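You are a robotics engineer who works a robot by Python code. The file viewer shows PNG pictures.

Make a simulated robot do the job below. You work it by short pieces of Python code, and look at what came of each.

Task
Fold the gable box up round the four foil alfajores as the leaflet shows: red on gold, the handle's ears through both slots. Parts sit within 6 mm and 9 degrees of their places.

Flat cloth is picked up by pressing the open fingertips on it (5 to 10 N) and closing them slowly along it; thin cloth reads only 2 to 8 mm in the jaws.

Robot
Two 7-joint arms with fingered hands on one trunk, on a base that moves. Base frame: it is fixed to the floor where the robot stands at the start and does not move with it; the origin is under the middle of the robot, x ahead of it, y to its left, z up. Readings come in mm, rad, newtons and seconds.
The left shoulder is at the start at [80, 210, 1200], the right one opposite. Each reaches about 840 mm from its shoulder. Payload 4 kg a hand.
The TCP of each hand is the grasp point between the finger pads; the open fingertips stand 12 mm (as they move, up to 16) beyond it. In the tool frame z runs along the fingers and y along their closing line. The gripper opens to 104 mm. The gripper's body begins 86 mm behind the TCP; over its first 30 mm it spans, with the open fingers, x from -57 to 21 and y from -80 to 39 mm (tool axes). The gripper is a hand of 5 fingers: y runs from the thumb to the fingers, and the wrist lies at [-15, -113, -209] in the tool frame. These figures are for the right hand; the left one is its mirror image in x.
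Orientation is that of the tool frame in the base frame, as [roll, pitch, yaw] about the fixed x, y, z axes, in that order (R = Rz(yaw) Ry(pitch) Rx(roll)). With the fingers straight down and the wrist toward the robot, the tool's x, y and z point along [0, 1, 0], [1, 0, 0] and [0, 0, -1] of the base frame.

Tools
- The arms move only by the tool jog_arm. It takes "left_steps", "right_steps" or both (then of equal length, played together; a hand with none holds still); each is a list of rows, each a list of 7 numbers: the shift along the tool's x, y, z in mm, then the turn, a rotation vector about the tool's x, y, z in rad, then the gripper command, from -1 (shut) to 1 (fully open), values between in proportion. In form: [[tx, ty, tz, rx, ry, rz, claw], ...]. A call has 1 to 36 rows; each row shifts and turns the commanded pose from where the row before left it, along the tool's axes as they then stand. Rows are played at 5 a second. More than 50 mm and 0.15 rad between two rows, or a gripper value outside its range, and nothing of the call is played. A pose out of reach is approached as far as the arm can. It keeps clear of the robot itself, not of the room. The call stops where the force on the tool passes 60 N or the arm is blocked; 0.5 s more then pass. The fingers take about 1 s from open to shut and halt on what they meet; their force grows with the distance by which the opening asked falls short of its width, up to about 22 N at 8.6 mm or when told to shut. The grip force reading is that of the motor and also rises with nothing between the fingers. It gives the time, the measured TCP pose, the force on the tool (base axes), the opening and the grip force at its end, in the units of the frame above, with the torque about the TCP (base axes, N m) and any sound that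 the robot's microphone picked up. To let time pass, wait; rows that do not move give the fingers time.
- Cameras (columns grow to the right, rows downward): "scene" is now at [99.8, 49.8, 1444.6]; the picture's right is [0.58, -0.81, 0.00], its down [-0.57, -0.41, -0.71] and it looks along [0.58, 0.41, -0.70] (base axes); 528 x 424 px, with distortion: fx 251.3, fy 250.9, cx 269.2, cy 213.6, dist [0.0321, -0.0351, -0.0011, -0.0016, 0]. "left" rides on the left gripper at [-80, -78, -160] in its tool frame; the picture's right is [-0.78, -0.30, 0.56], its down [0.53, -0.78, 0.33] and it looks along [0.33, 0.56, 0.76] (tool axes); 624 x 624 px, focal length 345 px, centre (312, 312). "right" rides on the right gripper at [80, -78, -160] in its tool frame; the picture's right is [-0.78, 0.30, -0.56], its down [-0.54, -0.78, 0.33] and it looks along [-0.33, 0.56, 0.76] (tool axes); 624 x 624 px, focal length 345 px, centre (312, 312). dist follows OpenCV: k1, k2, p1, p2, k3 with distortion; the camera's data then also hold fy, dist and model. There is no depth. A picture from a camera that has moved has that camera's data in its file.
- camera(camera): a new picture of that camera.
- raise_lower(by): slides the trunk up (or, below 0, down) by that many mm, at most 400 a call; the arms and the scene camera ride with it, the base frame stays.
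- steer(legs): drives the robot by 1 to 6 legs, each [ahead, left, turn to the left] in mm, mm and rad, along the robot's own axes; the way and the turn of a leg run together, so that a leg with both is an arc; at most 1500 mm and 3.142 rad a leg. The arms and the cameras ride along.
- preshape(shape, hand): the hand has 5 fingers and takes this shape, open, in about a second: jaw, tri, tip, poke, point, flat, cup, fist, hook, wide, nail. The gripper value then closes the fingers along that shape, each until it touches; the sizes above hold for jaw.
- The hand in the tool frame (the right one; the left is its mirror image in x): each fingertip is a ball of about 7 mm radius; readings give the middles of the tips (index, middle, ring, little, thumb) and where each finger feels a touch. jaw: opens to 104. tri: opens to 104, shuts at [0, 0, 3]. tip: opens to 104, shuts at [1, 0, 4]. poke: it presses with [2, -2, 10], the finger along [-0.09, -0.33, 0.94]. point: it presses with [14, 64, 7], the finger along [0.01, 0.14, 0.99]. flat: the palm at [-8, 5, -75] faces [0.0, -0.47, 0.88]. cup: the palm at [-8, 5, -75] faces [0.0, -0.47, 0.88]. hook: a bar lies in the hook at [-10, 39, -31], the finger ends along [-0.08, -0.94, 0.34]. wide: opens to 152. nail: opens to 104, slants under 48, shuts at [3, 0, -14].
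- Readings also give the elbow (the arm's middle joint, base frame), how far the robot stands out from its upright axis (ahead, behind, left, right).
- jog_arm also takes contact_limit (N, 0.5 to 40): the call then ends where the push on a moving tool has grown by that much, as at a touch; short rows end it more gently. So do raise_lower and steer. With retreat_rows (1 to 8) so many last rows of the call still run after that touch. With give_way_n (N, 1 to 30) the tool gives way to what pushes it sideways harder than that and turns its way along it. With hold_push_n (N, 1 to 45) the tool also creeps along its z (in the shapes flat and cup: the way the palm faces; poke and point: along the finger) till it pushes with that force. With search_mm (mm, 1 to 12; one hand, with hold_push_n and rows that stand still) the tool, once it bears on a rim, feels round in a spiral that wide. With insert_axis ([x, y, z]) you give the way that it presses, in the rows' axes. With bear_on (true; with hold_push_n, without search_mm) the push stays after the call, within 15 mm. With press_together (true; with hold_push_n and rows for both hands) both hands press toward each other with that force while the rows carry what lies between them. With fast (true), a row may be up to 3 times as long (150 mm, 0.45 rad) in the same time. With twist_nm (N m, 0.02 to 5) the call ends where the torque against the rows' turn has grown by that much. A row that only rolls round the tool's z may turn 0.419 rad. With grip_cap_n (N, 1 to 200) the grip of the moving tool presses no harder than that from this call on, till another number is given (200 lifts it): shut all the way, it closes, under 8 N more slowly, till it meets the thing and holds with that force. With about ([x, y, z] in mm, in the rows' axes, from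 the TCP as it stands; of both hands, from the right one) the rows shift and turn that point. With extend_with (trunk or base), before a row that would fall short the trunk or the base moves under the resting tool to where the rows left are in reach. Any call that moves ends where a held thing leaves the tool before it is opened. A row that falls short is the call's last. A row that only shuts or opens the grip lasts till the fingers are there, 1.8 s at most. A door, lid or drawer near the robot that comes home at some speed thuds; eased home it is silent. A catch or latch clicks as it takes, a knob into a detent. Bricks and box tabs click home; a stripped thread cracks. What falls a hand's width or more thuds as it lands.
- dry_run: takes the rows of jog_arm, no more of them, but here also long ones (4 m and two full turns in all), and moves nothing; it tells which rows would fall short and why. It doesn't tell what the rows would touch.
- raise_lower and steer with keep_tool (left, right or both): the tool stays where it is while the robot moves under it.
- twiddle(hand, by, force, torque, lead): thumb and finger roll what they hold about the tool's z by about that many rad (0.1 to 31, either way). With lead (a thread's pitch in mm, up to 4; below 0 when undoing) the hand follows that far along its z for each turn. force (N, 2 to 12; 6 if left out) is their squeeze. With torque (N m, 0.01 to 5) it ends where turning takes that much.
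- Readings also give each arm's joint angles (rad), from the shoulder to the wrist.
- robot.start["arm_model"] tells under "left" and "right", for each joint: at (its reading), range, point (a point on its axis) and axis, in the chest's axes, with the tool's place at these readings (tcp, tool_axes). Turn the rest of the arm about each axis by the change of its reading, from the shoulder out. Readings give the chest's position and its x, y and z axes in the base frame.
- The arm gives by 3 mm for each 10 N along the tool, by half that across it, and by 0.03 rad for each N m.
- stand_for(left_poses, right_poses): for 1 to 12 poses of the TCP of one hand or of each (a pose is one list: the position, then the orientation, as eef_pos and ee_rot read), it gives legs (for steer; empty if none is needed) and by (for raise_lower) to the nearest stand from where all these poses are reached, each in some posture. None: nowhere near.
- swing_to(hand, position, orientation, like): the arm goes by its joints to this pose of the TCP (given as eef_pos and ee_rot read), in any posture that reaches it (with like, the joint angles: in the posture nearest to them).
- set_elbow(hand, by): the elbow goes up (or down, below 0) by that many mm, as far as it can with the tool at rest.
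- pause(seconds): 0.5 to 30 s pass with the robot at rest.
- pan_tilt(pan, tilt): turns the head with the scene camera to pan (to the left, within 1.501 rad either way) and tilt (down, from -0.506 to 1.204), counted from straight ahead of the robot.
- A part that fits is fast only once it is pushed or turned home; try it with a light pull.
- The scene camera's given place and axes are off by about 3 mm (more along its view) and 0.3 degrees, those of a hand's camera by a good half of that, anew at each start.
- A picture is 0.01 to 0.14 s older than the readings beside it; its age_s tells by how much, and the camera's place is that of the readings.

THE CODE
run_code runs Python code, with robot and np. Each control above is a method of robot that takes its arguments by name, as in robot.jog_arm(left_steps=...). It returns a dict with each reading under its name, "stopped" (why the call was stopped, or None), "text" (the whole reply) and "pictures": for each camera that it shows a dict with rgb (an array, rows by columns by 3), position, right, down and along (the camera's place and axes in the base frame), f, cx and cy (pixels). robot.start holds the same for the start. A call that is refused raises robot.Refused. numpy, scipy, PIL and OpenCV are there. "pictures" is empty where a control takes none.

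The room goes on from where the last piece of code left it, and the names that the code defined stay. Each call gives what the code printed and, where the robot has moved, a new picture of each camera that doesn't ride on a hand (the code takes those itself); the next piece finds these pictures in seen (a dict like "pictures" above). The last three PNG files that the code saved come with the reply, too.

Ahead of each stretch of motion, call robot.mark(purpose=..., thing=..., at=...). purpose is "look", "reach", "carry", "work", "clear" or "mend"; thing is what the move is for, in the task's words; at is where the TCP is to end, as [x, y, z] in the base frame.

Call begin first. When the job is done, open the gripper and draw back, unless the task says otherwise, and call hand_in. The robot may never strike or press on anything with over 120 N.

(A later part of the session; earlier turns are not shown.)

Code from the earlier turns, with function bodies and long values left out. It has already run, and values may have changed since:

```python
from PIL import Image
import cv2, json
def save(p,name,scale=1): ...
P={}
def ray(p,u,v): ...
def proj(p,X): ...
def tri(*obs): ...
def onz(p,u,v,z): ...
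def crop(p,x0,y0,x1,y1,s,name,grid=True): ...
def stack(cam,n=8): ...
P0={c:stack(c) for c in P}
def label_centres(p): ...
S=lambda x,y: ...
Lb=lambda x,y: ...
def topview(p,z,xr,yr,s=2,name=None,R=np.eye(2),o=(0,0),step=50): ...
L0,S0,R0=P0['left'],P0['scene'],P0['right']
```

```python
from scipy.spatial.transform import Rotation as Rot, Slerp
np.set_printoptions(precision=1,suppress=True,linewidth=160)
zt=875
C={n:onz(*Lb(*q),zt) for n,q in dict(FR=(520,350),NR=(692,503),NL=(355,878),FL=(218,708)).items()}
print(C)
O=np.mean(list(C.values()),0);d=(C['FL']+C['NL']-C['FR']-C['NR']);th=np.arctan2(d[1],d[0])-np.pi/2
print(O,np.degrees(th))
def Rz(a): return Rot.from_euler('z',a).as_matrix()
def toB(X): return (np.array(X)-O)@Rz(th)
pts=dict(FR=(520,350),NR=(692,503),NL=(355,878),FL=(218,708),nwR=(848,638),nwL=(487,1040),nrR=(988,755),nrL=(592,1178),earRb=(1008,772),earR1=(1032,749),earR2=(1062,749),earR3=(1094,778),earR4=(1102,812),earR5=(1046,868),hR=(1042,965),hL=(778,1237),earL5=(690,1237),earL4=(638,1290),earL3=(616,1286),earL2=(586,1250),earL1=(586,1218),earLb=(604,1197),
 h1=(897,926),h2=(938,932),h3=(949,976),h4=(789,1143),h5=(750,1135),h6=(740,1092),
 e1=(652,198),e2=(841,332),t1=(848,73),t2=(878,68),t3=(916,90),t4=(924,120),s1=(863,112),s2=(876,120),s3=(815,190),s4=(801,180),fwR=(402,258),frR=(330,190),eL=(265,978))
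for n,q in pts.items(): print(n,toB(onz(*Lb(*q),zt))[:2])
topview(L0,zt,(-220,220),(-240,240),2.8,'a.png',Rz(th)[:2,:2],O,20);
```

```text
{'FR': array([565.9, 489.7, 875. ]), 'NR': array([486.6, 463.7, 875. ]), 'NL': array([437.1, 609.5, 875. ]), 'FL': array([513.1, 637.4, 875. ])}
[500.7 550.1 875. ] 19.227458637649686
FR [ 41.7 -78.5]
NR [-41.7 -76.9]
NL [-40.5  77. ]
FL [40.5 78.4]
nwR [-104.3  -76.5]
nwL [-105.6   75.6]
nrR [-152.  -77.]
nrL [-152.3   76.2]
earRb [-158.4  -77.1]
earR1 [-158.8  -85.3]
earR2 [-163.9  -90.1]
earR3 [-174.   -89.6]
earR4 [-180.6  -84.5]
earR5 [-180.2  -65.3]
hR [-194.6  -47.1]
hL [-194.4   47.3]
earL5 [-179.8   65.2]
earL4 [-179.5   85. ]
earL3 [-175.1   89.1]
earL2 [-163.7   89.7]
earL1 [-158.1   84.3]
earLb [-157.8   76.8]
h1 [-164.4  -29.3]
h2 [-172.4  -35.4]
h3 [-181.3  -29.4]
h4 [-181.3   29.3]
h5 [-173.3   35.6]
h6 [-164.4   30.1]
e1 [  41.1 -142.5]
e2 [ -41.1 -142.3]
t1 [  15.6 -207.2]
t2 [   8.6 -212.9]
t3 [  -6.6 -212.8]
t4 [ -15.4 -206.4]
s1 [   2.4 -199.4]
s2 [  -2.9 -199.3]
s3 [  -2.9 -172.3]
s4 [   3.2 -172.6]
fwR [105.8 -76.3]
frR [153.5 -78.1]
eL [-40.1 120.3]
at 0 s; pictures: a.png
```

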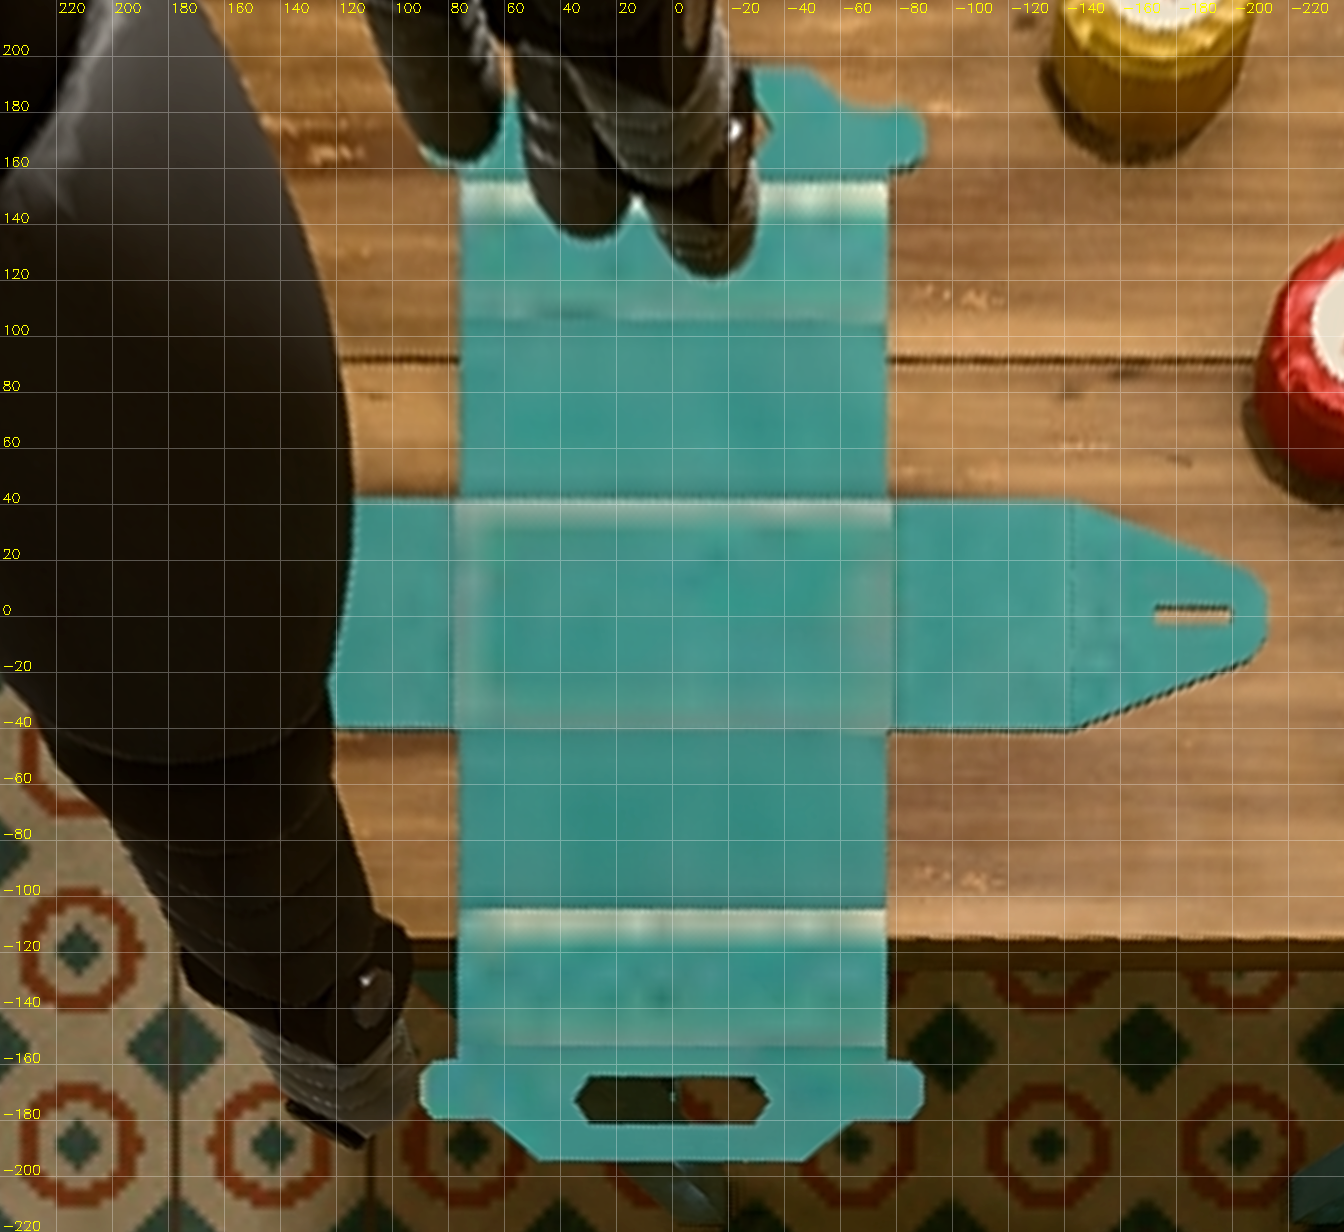

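```python
from scipy.optimize import least_squares
AM=robot.start['arm_model']
def fk(hand,q,pts=False):
    m=AM[hand];R=np.eye(3);t=np.zeros(3);out=[]
    for i in range(7):
        p=np.array(m['point'][i]);a=np.array(m['axis'][i]);a=a/np.linalg.norm(a)
        out.append(R@p+t)
        Ri=Rot.from_rotvec(a*(q[i]-m['at'][i])).as_matrix()
        t=R@(p-Ri@p)+t;R=R@Ri
    T=R@np.array(m['tcp'])+t;A=R@np.array(m['tool_axes']).T
    return (T,A,np.array(out)) if pts else (T,A)
def ik(hand,p,R,q0,w=0.02):
    rg=np.array(AM[hand]['range']);lo,hi=rg[:,0]+0.03,rg[:,1]-0.03
    q0=np.clip(q0,lo+1e-3,hi-1e-3)
    def f(q):
        T,A=fk(hand,q);return np.r_[(T-p)/10,Rot.from_matrix(A.T@R).as_rotvec()*20,(q-q0)*w]
    s=least_squares(f,q0,bounds=(lo,hi),max_nfev=60);e=f(s.x)
    return s.x,np.linalg.norm(e[:3])*10,np.linalg.norm(e[3:6])/20
def RM(e): return Rot.from_euler('xyz',e).as_matrix()
def EU(R): return Rot.from_matrix(R).as_euler('xyz')
RB=Rz(th)
def W(x,y,z): return O+RB@np.array([x,y,z],float)
D0=np.array([[0,1,0],[1,0,0],[0,0,-1]],float)
def ori(yaw=0,pitch=0,roll=0):
    # box frame; pitch>0 tips the fingers toward tool +y (forward); roll>0 tips fingers to the hand's left
    return RB@Rz(np.radians(yaw))@Rot.from_euler('y',-np.radians(pitch)).as_matrix()@Rot.from_euler('x',np.radians(roll)).as_matrix()@D0
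def test(stand,hand,p,R,q0=None,hz=1200):
    c=W(stand[0],stand[1],0);c[2]=hz;Rc=Rz(th+np.radians(stand[2]))
    pc=Rc.T@(p-c);Rr=Rc.T@R
    q,ep,er=ik(hand,pc,Rr,np.array(AM[hand]['at']) if q0 is None else q0)
    T,A,J=fk(hand,q,True)
    return q,ep,er,toB((Rc@J.T).T+c)
np.set_printoptions(precision=2)
for st in [(-480,-60,0),(-520,-40,0)]:
  print(st)
  for h,p,R in [('right',W(210,-169,15),ori()),('right',W(183,-378,15),ori()),('right',W(-24,-358,15),ori()),('right',W(0,38,15),ori()),('right',W(0,38,120),ori()),('right',W(190,0,15),ori()),('right',W(0,0,125),ori()),('left',W(0,0,125),ori()),('left',W(-190,0,0),ori(-90,60)),('left',W(0,210,0),ori(-90,60)),('left',W(0,90,100),ori(-90,60)),('right',W(0,-90,100),ori(90,60))]:
    q,ep,er,J=test(st,h,p,R);print(h,toB(p),q,round(ep,1),round(er,2),'elbow',J[3].round(),'wrist',J[5].round())
```

```text
(-480, -60, 0)
right [ 210. -169.   15.] [ 0.3   1.4  -1.68  0.94  1.01 -0.91  0.86] 0.0 0.0 elbow [-126. -379.  277.] wrist [  96. -184.  224.]
right [ 183. -378.   15.] [ 0.79  1.39 -1.66  1.06  1.21 -0.79  0.4 ] 0.0 0.0 elbow [-209. -496.  272.] wrist [  69. -393.  224.]
right [ -24. -358.   15.] [ 1.26  1.65 -2.05  1.96  0.8  -0.69  1.13] 0.0 0.0 elbow [-330. -562.  358.] wrist [-138. -373.  224.]
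right [ 0. 38. 15.] [-0.08  1.47 -1.83  1.44  0.84 -1.34  1.71] 0.0 0.0 elbow [-103. -267.  302.] wrist [-114.   23.  224.]
right [  0.  38. 120.] [-0.05  1.68 -1.67  1.49  1.04 -1.48  1.6 ] 0.0 0.0 elbow [-104. -276.  359.] wrist [-114.   23.  329.]
right [190.  -0.  15.] [-0.15  1.38 -1.59  0.68  0.91 -1.02  1.03] 0.0 0.0 elbow [-108. -248.  269.] wrist [ 76. -15. 224.]
right [  0.   0. 125.] [ 0.07  1.69 -1.66  1.61  1.04 -1.47  1.59] 0.0 0.0 elbow [-108. -314.  364.] wrist [-114.  -15.  334.]
left [  0.   0. 125.] [ 0.45  1.19 -1.25  1.89  0.66 -1.75  1.13] 0.0 0.0 elbow [-161.  285.  210.] wrist [-113.   15.  334.]
left [-190.   -0.    0.] [ 0.53 -0.12 -0.14  1.54  1.63 -1.98 -1.68] 0.0 0.0 elbow [-452.  122.   30.] wrist [-175.  238.    6.]
left [ -0. 210.   0.] [ 0.8   1.01 -1.58  0.29  2.83 -1.98 -2.12] 6.9 0.05 elbow [-240.  345.  167.] wrist [  1. 443.  17.]
left [ -0.  90. 100.] [ 0.68  0.65 -0.52  1.02  2.01 -1.81 -1.51] 0.0 0.0 elbow [-277.  262.   77.] wrist [ 15. 328. 106.]
right [  0. -90. 100.] [ 0.77  0.77 -1.23  1.19  2.43 -1.28 -1.66] 0.0 0.0 elbow [-268. -428.  106.] wrist [  15. -328.  106.]
(-520, -40, 0)
right [ 210. -169.   15.] [ 0.22  1.34 -1.48  0.68  1.   -0.89  0.61] 0.0 0.0 elbow [-162. -334.  255.] wrist [  96. -184.  224.]
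right [ 183. -378.   15.] [ 0.66  1.35 -1.53  0.77  1.29 -0.8   0.16] 0.0 0.0 elbow [-224. -448.  258.] wrist [  69. -393.  224.]
right [ -24. -358.   15.] [ 1.27  1.48 -1.88  1.79  0.94 -0.78  0.81] 0.0 0.0 elbow [-372. -544.  303.] wrist [-138. -373.  224.]
right [ 0. 38. 15.] [-0.02  1.47 -1.82  1.36  0.86 -1.26  1.6 ] 0.0 0.0 elbow [-143. -266.  302.] wrist [-114.   23.  224.]
right [  0.  38. 120.] [ 0.01  1.67 -1.67  1.42  1.04 -1.4   1.49] 0.0 0.0 elbow [-145. -275.  357.] wrist [-114.   23.  329.]
right [190.  -0.  15.] [-0.22  1.39 -1.56  0.41  1.02 -0.92  0.83] 0.0 0.0 elbow [-150. -207.  271.] wrist [ 76. -15. 224.]
right [  0.   0. 125.] [ 0.14  1.68 -1.66  1.53  1.05 -1.39  1.47] 0.0 0.0 elbow [-150. -312.  361.] wrist [-114.  -15.  334.]
left [  0.   0. 125.] [ 0.35  1.22 -1.22  1.71  0.65 -1.68  1.08] 0.0 0.0 elbow [-186.  282.  218.] wrist [-113.   15.  334.]
left [-190.   -0.    0.] [ 1.15 -0.02 -0.88  1.45  1.64 -1.85 -1.67] 0.0 0.0 elbow [-464.  157.   26.] wrist [-175.  238.    6.]
left [ -0. 210.   0.] [ 0.63  1.03 -1.49  0.12  2.83 -1.98 -2.11] 11.2 0.08 elbow [-247.  336.  170.] wrist [ -8. 441.  23.]
left [ -0.  90. 100.] [ 0.52  0.75 -0.43  0.84  1.98 -1.78 -1.57] 0.0 0.0 elbow [-280.  272.   95.] wrist [ 15. 328. 106.]
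right [  0. -90. 100.] [ 0.65  0.85 -1.12  0.97  2.46 -1.39 -1.69] 0.0 0.0 elbow [-277. -399.  122.] wrist [  15. -328.  106.]
at 0 s; pictures: none, as the robot has not moved
```

```python
topview(L0,0,(-500,1500),(-400,1800),0.45,'a.png',step=200);topview(S0,0,(-500,1500),(-400,1800),0.45,'b.png',step=200);topview(R0,0,(-500,1500),(-800,1000),0.45,'c.png',step=200);
print(W(-480,-40,0))
print('leaflet',[toB(tri(a,b)[0]) for a,b in [((L0,161/1.5,300/1.5),(S0,233,78)),((L0,368/1.5,5/1.5),(S0,343.5,88)),((L0,549/1.5,205/1.5),(S0,326.5,172.5))]])
```

```text
[ 60.62 354.23 875.  ]
leaflet [array([422.19,  83.01, 259.5 ]), array([ 428.44, -328.12,  258.13]), array([ 285.54, -326.73,   -1.7 ])]
at 0 s; pictures: a.png, b.png, c.png
```

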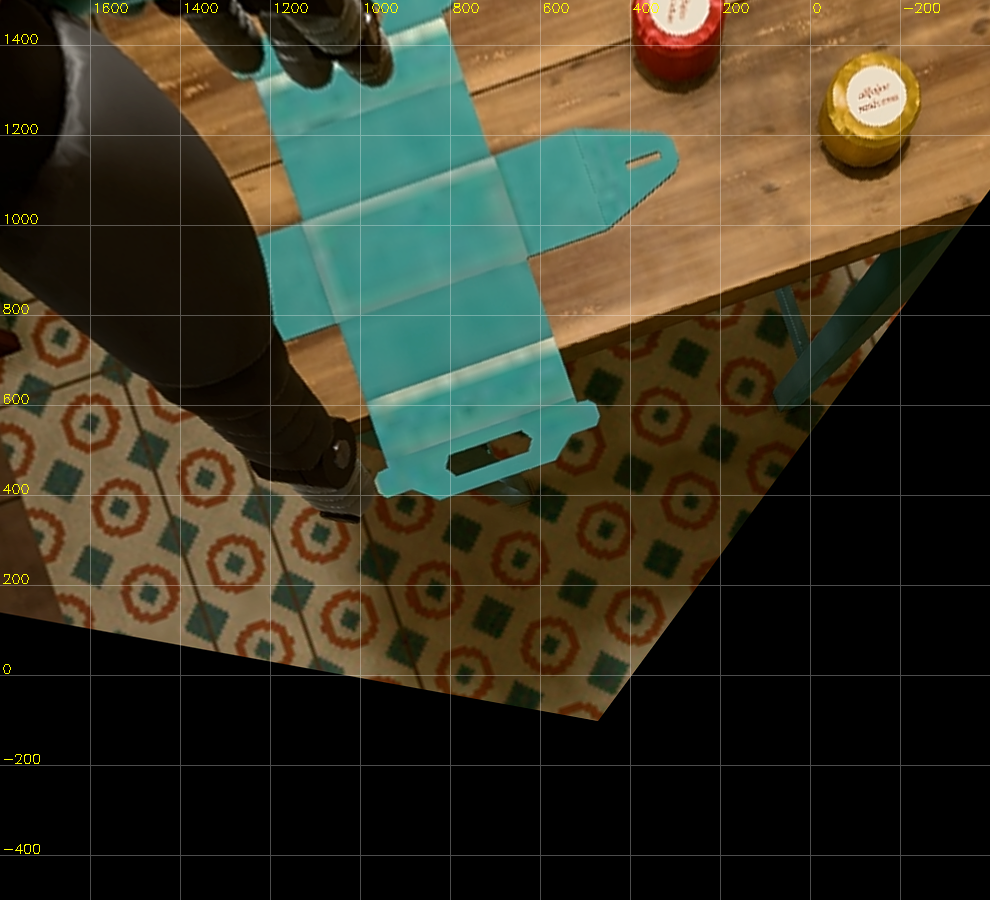

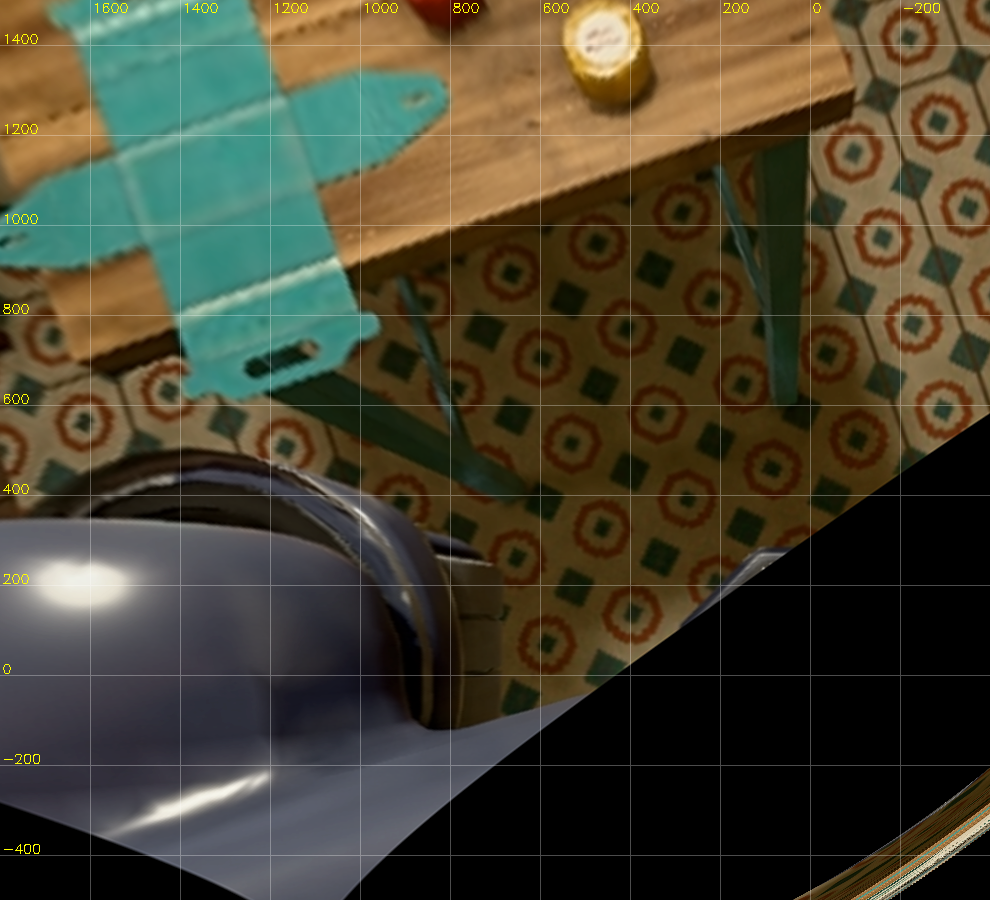

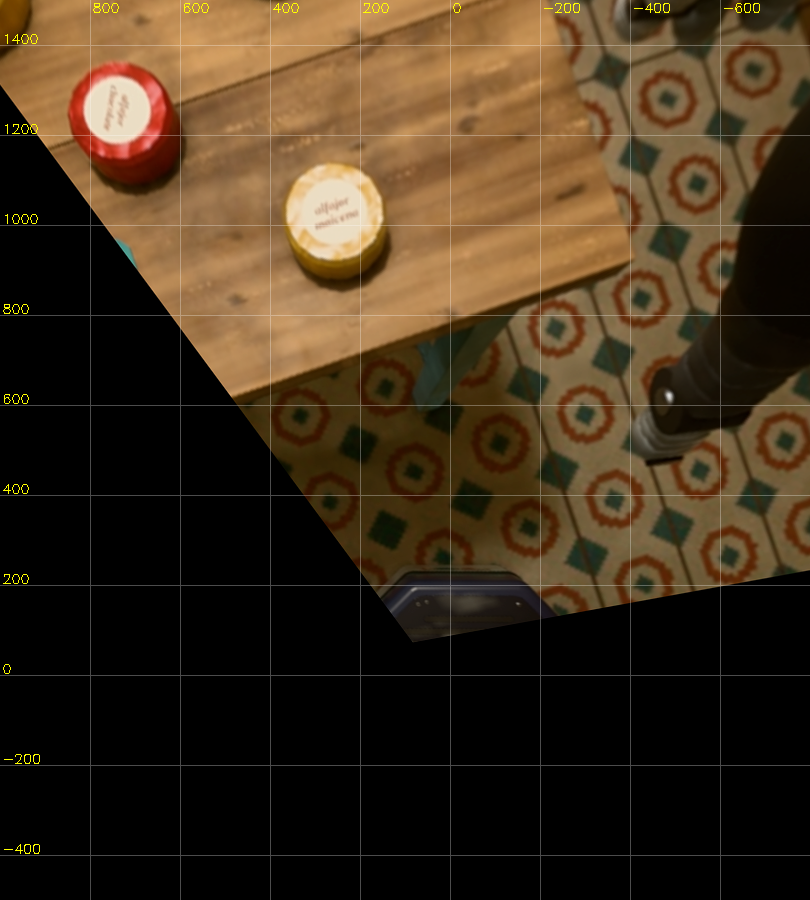

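```python
ST={'r':robot.start}
def show(r,hands=('left','right')):
    ST['r']=r
    print('t',r.get('clock'),'stopped:',r.get('stopped'))
    for h in hands:
        print(' ',h,'B',toB(r[h+'_eef_pos']).round(1),'F',(np.array(r[h+'_force'])@RB).round(1),'gap',r[h+'_finger_gap'],'gf',r[h+'_finger_force'],'q',np.round(r[h+'_joint angles'],2))
    for k in r:
        if 'sound' in k or 'touch' in k or 'heard' in k: print(' ',k,r[k])
tgt=W(-480,-40,0)[:2];x,y,hd=robot.start['robot x, y, heading'];phi=th-hd
al=Rz(-hd-phi/2)[:2,:2]@(tgt-[x,y])/(np.sin(phi/2)/(phi/2))
robot.mark(purpose='reach',thing='gable box blank and alfajores',at=list(W(4,56,243)))
r=robot.steer(legs=[[float(al[0]),float(al[1]),float(phi)]]);print(r['text'])
r=robot.pan_tilt(pan=0.0,tilt=0.92);show(r)
P1={c:stack(c,4) for c in P}
save(P1['scene'],'a.png',2.5);save(P1['left'],'b.png',1.5);save(P1['right'],'c.png',2)
```

```text
clock: 2.8
left_eef_pos: [227.4, 884.5, 1173.8]
left_ee_rot: [-3.138, 0.005, 1.907]
left_force: [-0.2, 0.2, -0.2]
left_torque: [-0.04, -0.06, 0.0]
left_finger_gap: 103.5
left_finger_force: 0.1
left_shape: jaw
left_fingertips: [[-5.6, 58.0, 3.2], [10.6, 59.1, 4.6], [27.1, 59.7, 0.1], [43.4, 56.9, -18.4], [0.0, -58.9, 2.9]]
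left_joint angles: [1.541, 1.36, -0.496, 1.777, 1.461, -2.012, 0.042]
left_elbow: [-28.9, 841.8, 1121.1]
right_eef_pos: [488.2, 593.9, 1117.9]
right_ee_rot: [-3.139, 0.002, 1.902]
right_force: [-0.2, 0.1, -0.5]
right_torque: [0.03, -0.01, -0.02]
right_finger_gap: 103.5
right_finger_force: 0.0
right_shape: jaw
right_fingertips: [[5.3, 57.2, 3.9], [-11.1, 59.6, 4.3], [-27.8, 58.7, -0.5], [-42.4, 57.2, -18.7], [0.1, -59.2, 2.7]]
right_joint angles: [-0.038, 1.899, -1.482, 1.421, 1.239, -1.63, 1.433]
right_elbow: [476.1, 257.5, 1293.0]
trunk travel left (down, up): [-575.0, 265.0]
robot x, y, heading: [61.9, 342.6, 0.331]
stands out: [561.0, 270.0, 560.0, 274.0]
chest position: [62.7, 347.7, 1199.2]
chest axes: [[0.945, 0.3271, -0.0023], [-0.3271, 0.945, -0.0026], [0.0014, 0.0032, 1.0]]
head pan, tilt: [0.62, 0.775]
t 4.2 stopped: None
  left B [-149.   403.9  299.7] F [ 0.1  0.2 -0.3] gap 103.5 gf 0.1 q [ 1.54  1.36 -0.5   1.78  1.46 -2.01  0.04]
  right B [  2.1  44.1 243.2] F [-0.4 -0.1 -0.5] gap 103.5 gf 0.1 q [-0.04  1.9  -1.48  1.42  1.24 -1.63  1.43]
at 4 s; pictures: scene, a.png, b.png, c.png
```

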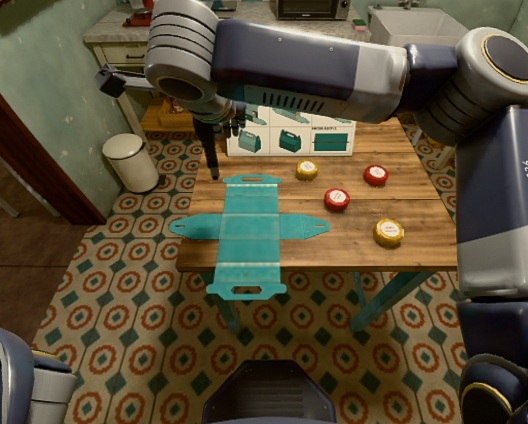

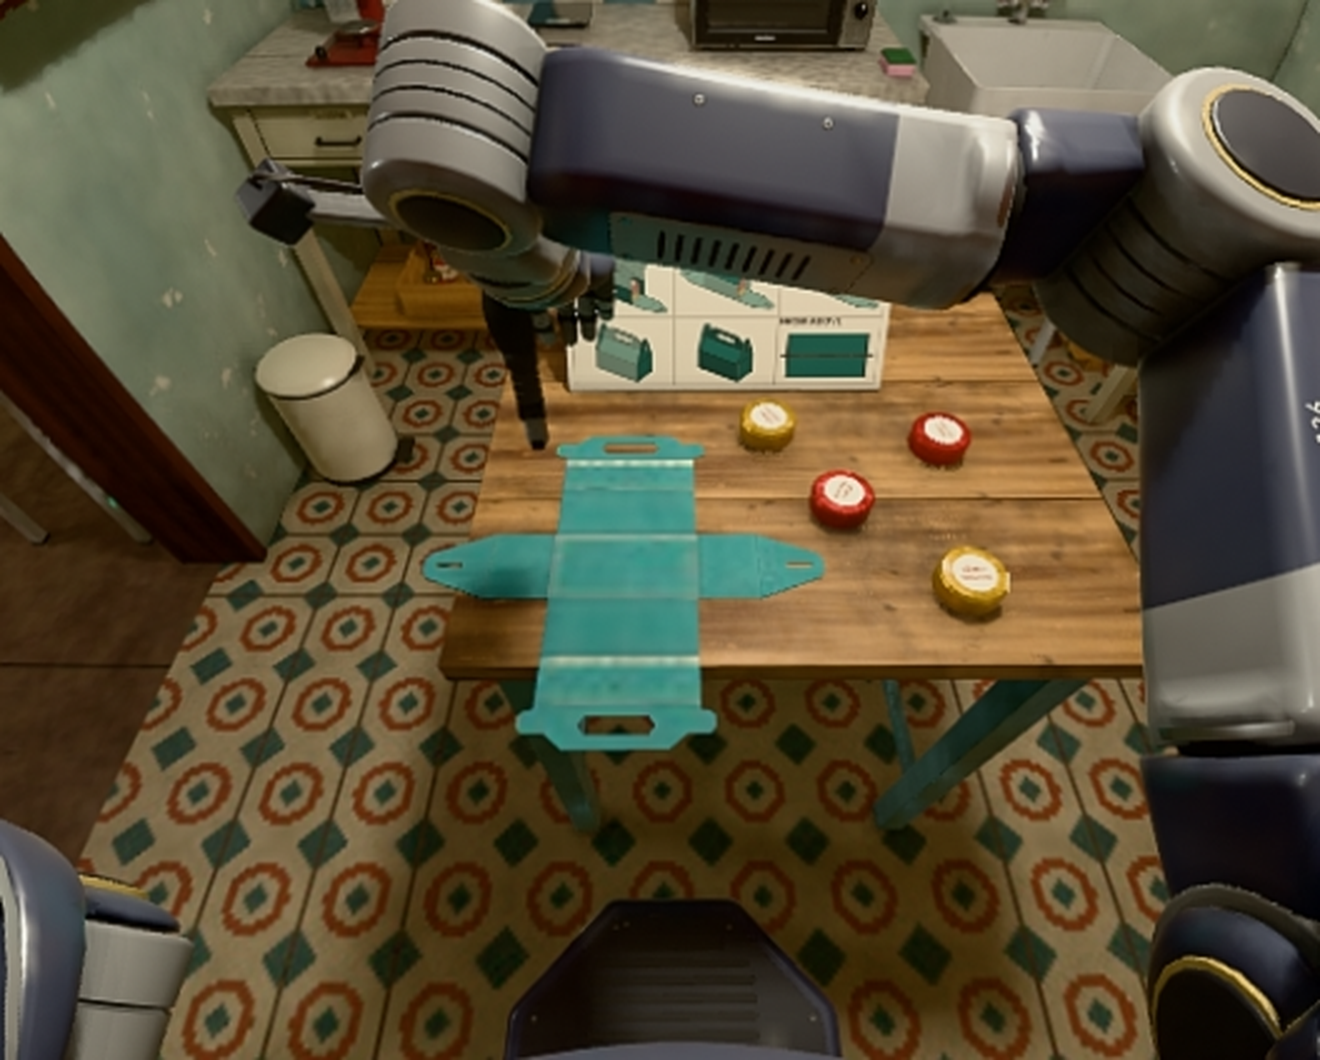

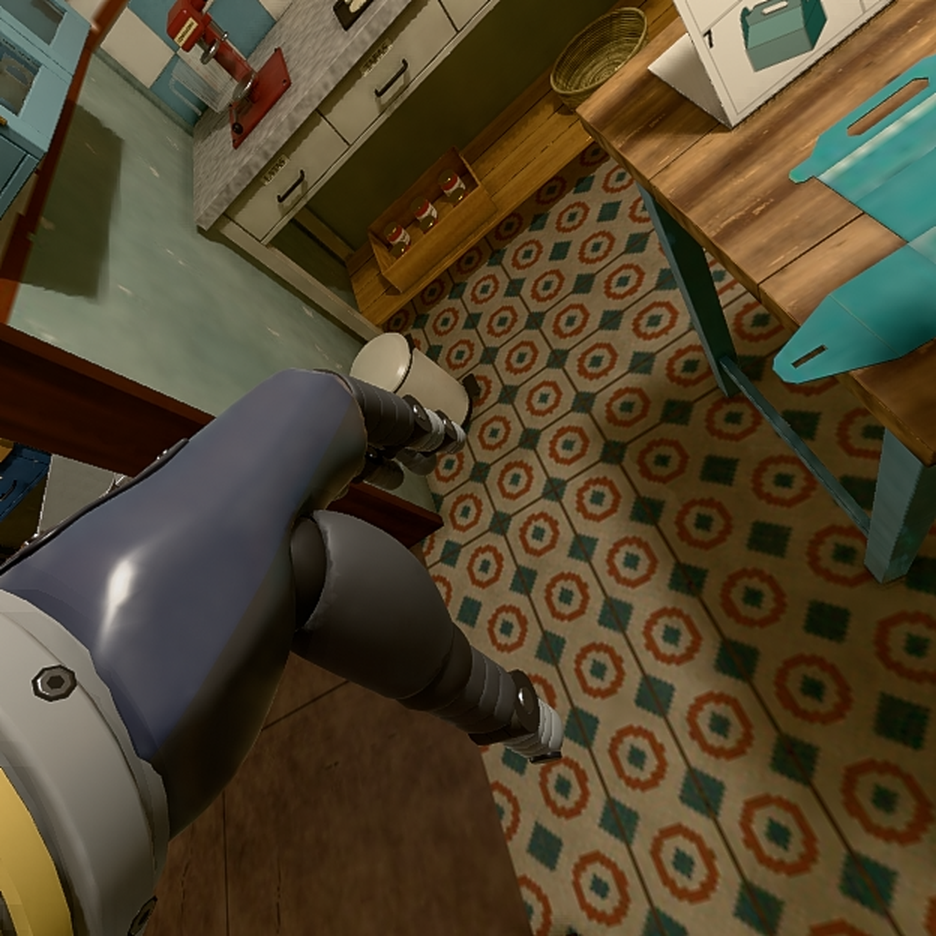

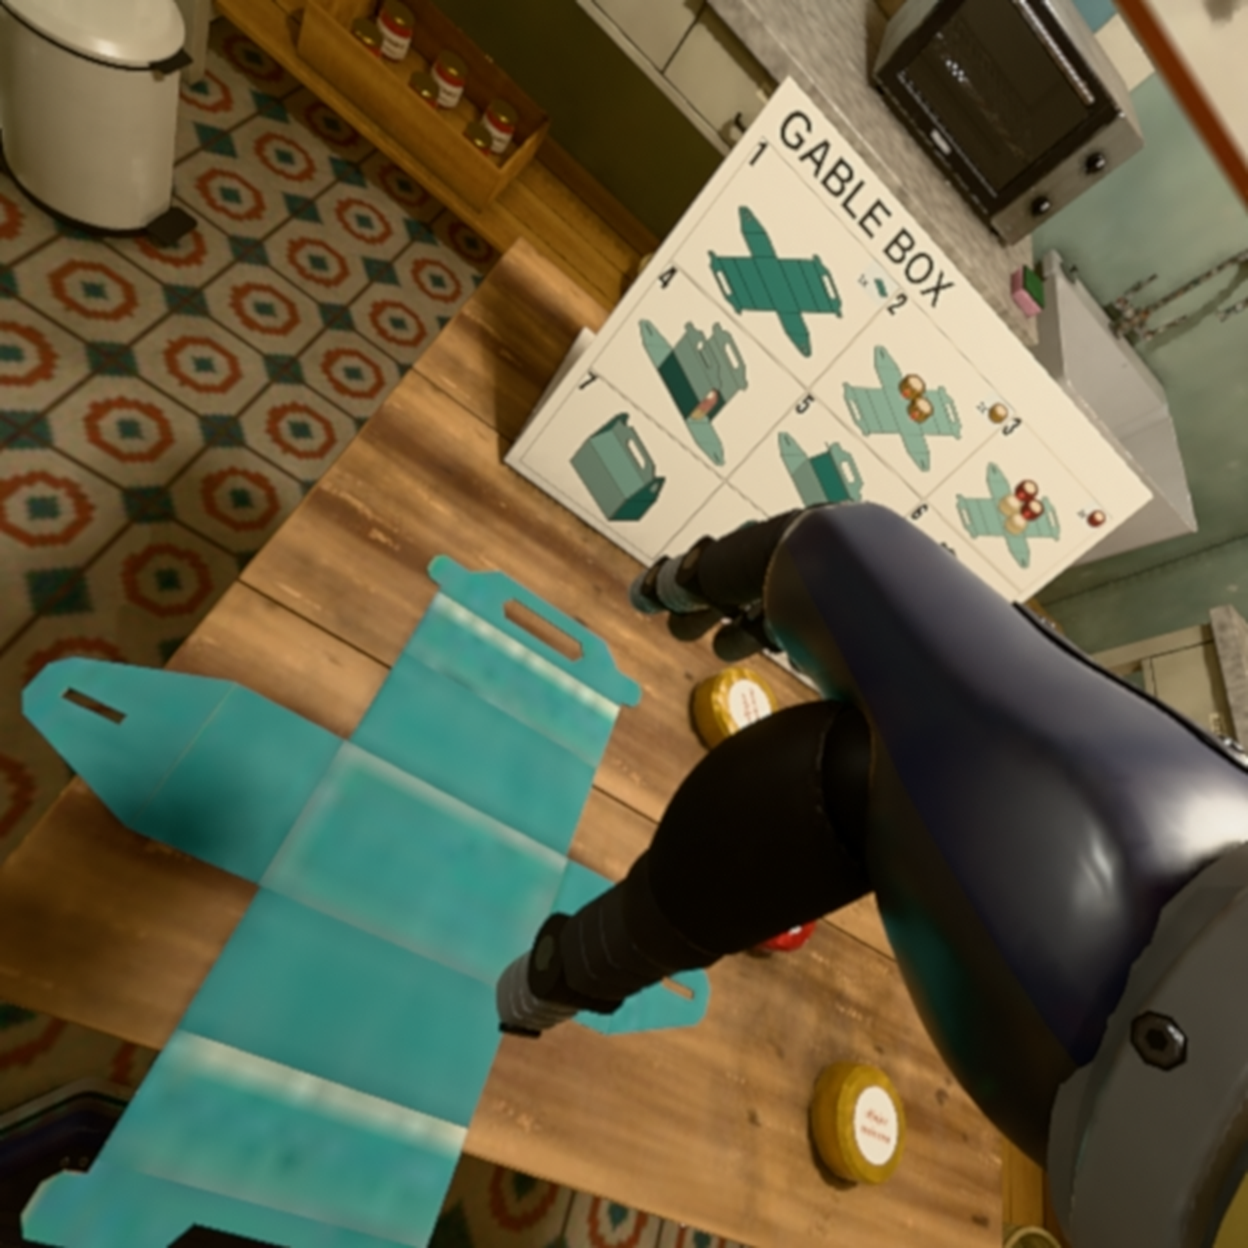

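```python
from scipy.ndimage import map_coordinates, gaussian_filter
def corr(p,e):
    # e: 3 shifts (mm, camera axes) and 3 turns (rad, camera axes)
    A=np.c_[p['right'],p['down'],p['along']];u,s,vt=np.linalg.svd(A);A=u@vt
    A2=A@Rot.from_rotvec(e[3:]).as_matrix();q=dict(p)
    q['position']=np.array(p['position'])+A@e[:3];q['right'],q['down'],q['along']=A2.T
    return q
names=['a','b','H','e0','e1','ey','ys','top','yt','ya','g','L','xt','s0','s1','sw','h0','h1']
g0=np.array([41,77,64,158.5,180.5,90,65,195,47,0,142.5,213,16,172.4,199.4,3,164.5,181.5])
def segs(g):
    a,b,H,e0,e1,ey,ys,top,yt,ya,gg,L,xt,s0,s1,sw,h0,h1=g
    S=[]
    for sx in (1,-1):
        for sy in (1,-1):
            m=np.array([sx,sy])
            for p,q,n in [((a,b),(e0,b),(0,1)),((e0+5,ey),(e1-5,ey),(0,1)),((e1,ys),(e1,ey-5),(1,0)),((top,0),(top,yt),(1,0)),((e1,ys),(top,yt),(.77,.64)),((a,b),(a,gg),(1,0)),((a,gg),(xt,L-6),(.93,.36)),((0,L),(7,L),(0,1)),((h0,0),(h0,29),(1,0)),((h1,0),(h1,29),(-1,0))]:
                S.append((np.array(p)*m,np.array(q)*m,np.array(n)*m))
    return S
def samples(g,cnt=None):
    Pp=[];N=[];c2=[]
    for i,(p,q,n) in enumerate(segs(g)):
        k=cnt[i] if cnt else max(1,int(np.linalg.norm(q-p)/5));c2.append(k)
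        for t in (np.arange(k)+1)/(k+1): Pp.append(p+(q-p)*t);N.append(n)
    return np.array(Pp),np.array(N,float),c2
def teal(p):
    a=p['rgb'].astype(float);return (a[...,1]+a[...,2])/2-a[...,0]
def find_edges(T,uv,nn,rng=4,thr=12,lo=25):
    ts=np.arange(-rng-2,rng+2.01,0.25);out=[];ok=[]
    for u,n in zip(uv,nn):
        if not(6<u[0]<T.shape[1]-7 and 6<u[1]<T.shape[0]-7): out.append(u);ok.append(False);continue
        tt=np.array([-n[1],n[0]])
        pr=np.mean([map_coordinates(T,[u[1]+ts*n[1]+k*tt[1],u[0]+ts*n[0]+k*tt[0]],order=1) for k in (-1,0,1)],0)
        gr=-(pr[8:]-pr[:-8])/2;t2=ts[4:-4];i=np.argmax(gr[4:-4])+4
        w=np.clip(gr[i-4:i+5]-0.5*gr[i],0,None);t=(t2[i-4:i+5]*w).sum()/max(w.sum(),1e-9)
        out.append(u+n*t);ok.append(gr[i]>thr and pr[max(i-4,0)]>lo and 4<i<len(gr)-5)
    return np.array(out),np.array(ok)
views=[('left',P0['left']),('scene',P0['scene']),('left',P1['left']),('scene',P1['scene']),('right',P1['right'])]
CI={'scene':0,'left':1,'right':2}
_,_,cnt=samples(g0)
labs={'gf':[('left',P0['left'],330.05,204.41),('right',P0['right'],22.79,56.04)],'rn':[('left',P0['left'],403.26,195.95),('right',P0['right'],63.43,165.71),('scene',P0['scene'],293.87,196.8)],'rf':[('left',P0['left'],416.84,113.0),('right',P0['right'],201.79,160.09),('scene',P0['scene'],338.42,186.39)],'gn':[('left',P0['left'],517.56,156.39),('right',P0['right'],229/1.5-.17,429/1.5-.17),('scene',P0['scene'],324.6,227.88)]}
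print(label_centres(P1['scene']),label_centres(P1['right']))
ST['views']=views
```

```text
[(389.49, 228.69, 10.9, 16.8), (337.12, 195.9, 9.9, 14.4), (376.71, 171.59, 7.9, 13.5), (306.98, 165.91, 7.9, 11.8)] [(437.5, 562.37, 19.3, 37.2), (606.06, 409.98, 28.9, 39.0), (373.58, 351.47, 18.4, 21.2), (53.27, 23.14, 7.7, 22.4)]
at 4 s; pictures: none, as the robot has not moved
```

```python
labs['gn']+=[('scene',P1['scene'],389.49,228.69),('right',P1['right'],437.5,562.37)]
labs['rn']+=[('scene',P1['scene'],337.12,195.9)];labs['rf']+=[('scene',P1['scene'],376.71,171.59)];labs['gf']+=[('scene',P1['scene'],306.98,165.91)]
LK=['gn','gf','rn','rf']
x0=np.r_[O,th,np.zeros(18),g0,[593,203,754,457,660.5,347,796,251],899.5,0,0]
def unpack(x): return x[:3],x[3],x[4:22].reshape(3,6),x[22:40],x[40:48].reshape(4,2),x[48],x[49:51]
def wpts(x):
    o,t,E,g,l,zl,dr=unpack(x);Pp,N,_=samples(g,cnt)
    z=dr[0]*np.clip(-Pp[:,0]-115,0,None)/80+dr[1]*np.clip(Pp[:,1]-165,0,None)/48
    return o+np.c_[Pp,z]@Rz(t).T, np.c_[N,np.zeros(len(N))]@Rz(t).T
x=x0.copy()
for it in range(3):
    X,N=wpts(x);E=unpack(x)[2];obs=[]
    for c,p in views:
        pc=corr(p,E[CI[c]]);uv=proj(pc,X);Tn=np.cross([0,0,1],N);tv=proj(pc,X+Tn)-uv;nv=proj(pc,X+N)-uv
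        nn=np.c_[-tv[:,1],tv[:,0]];nn/=np.linalg.norm(nn,axis=1)[:,None];nn*=np.sign((nn*nv).sum(1))[:,None]
        e,ok=find_edges(teal(p),uv,nn,4 if it==0 else 2.5);obs.append((e,nn,ok))
    def res(x):
        o,t,E,g,l,zl,dr=unpack(x);X,N=wpts(x);R=[]
        for (c,p),(e,nn,ok) in zip(views,obs):
            R.append(((proj(corr(p,E[CI[c]]),X[ok])-e[ok])*nn[ok]).sum(1)/1.0)
        for i,k in enumerate(LK):
            for c,p,u,v in labs[k]: R.append((proj(corr(p,E[CI[c]]),[*l[i],zl])[0]-[u,v])/0.35)
        sg=np.array([[2,2,3,.004,.004,.004],[1,1,1.5,.002,.002,.002],[1,1,1.5,.002,.002,.002]])
        R.append((E/sg).ravel());R.append((g-g0)/3);R.append(dr/3)
        return np.concatenate(R)
    s=least_squares(res,x,loss='soft_l1',x_scale=np.r_[1,1,1,.002,np.tile([1,1,1,.002,.002,.002],3),np.ones(29)]);x=s.x
    print(it,[int(o[2].sum()) for o in obs],np.sqrt(np.mean(s.fun**2)))
o,t,E,g,l,zl,dr=unpack(x)
np.set_printoptions(precision=4)
print(o,np.degrees(t),E,dict(zip(names,g.round(1))),l,zl,dr,sep='\n')
np.set_printoptions(precision=2)
print(s.fun[-38-30:-38]*0.35)
```

```text
0 [231, 292, 65, 310, 179] 0.28644095370594247
1 [232, 293, 114, 313, 227] 0.2701662975700776
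2 [232, 293, 114, 313, 226] 0.2705053936877309
[507.3465 552.6616 864.7551]
18.991886927100847
[[-0.0365  2.6707 -1.3959 -0.0035  0.0048  0.003 ]
 [ 0.6038 -0.2276 -1.2655  0.0019  0.0006  0.0019]
 [-0.1882 -2.1396  1.5691  0.0029  0.004  -0.0057]]
{'a': np.float64(42.2), 'b': np.float64(78.4), 'H': np.float64(64.0), 'e0': np.float64(158.5), 'e1': np.float64(184.8), 'ey': np.float64(91.2), 'ys': np.float64(66.1), 'top': np.float64(199.9), 'yt': np.float64(48.1), 'ya': np.float64(0.0), 'g': np.float64(145.6), 'L': np.float64(217.4), 'xt': np.float64(16.3), 's0': np.float64(172.4), 's1': np.float64(199.4), 'sw': np.float64(3.0), 'h0': np.float64(169.1), 'h1': np.float64(186.2)}
[[597.2743 200.202 ]
 [758.565  455.8803]
 [665.2359 345.8977]
 [802.7361 248.1904]]
893.2637095930213
[-0.1872  0.1652]
[-0.07  0.72 -0.14 -0.08  0.13  0.04  0.05 -0.16 -0.09 -0.03 -0.04  0.04  0.13 -0.02 -0.28 -0.12 -0.08  0.18  0.09 -0.05  0.09 -0.01 -0.41 -0.07 -0.03  0.71
 -0.03 -0.18  0.01 -0.09]
at 4 s; pictures: none, as the robot has not moved
```

```python
CE={c:E[CI[c]].copy() for c in CI};GG=g.copy()
O=o.copy();th=float(t);RB=Rz(th)
ALF={k:toB([*l[i],zl]) for i,k in enumerate(LK)};print(ALF)
def pic(c,n=3): return corr(stack(c,n),CE[c])
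def draw(p,polys,col=(255,0,255),s=2,box=None,name=None):
    x0,y0,x1,y1=box or (0,0,p['rgb'].shape[1],p['rgb'].shape[0])
    a=cv2.resize(p['rgb'][y0:y1,x0:x1],None,fx=s,fy=s,interpolation=cv2.INTER_CUBIC)
    for Q in polys:
        Q=np.array(Q,float);Xw=O+Q@RB.T
        if ((Xw-p['position'])@p['along']).min()<10: continue
        uv=(proj(p,Xw)-[x0,y0]+0.5)*s-0.5
        cv2.polylines(a,[(uv*16).round().astype(np.int32)],False,col,1,cv2.LINE_AA,4)
    if name: Image.fromarray(a).save(name)
    return a
def circ(c,r,n=40): t=np.linspace(0,2*np.pi,n);return np.c_[c[0]+r*np.cos(t),c[1]+r*np.sin(t),np.full(n,c[2])]
polys=[circ([*ALF[k][:2],z],r) for k in LK for z,r in [(1,35),(25,35)]]
draw(corr(P0['right'],CE['right']),polys,s=4,box=(0,20,250,340),name='a.png')
draw(corr(P0['left'],CE['left']),polys,s=5,box=(300,80,570,240),name='b.png')
src=np.float32([[790,76],[1152,495],[850,712],[505,459]])/2
pr=corr(P1['right'],CE['right'])
# leaflet plane
A_=tri((corr(L0,CE['left']),161/1.5,300/1.5),(pr,790/2,76/2))[0];B_=tri((corr(L0,CE['left']),368/1.5,5/1.5),(pr,1152/2,495/2))[0];C_=onz(pr,505/2,459/2,O[2]);print(toB(A_),toB(B_),toB(C_))
uu,vv=np.meshgrid(np.linspace(0,1,1500),np.linspace(0,.72,800))
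Xl=A_+uu.reshape(-1,1)*(B_-A_)+vv.reshape(-1,1)*(C_-A_);uv=proj(pr,Xl).astype(np.float32)
Image.fromarray(cv2.remap(pr['rgb'],uv[:,0].reshape(uu.shape),uv[:,1].reshape(uu.shape),cv2.INTER_CUBIC)).save('c.png')
```

```text
{'gn': array([ -29.67, -362.54,   28.51]), 'gf': array([ 206.05, -173.27,   28.51]), 'rn': array([  82.01, -246.89,   28.51]), 'rf': array([ 180.22, -384.03,   28.51])}
[432.12  85.72 263.34] [ 436.85 -335.28  261.86] [287.86  85.2    0.  ]
at 4 s; pictures: a.png, b.png, c.png
```

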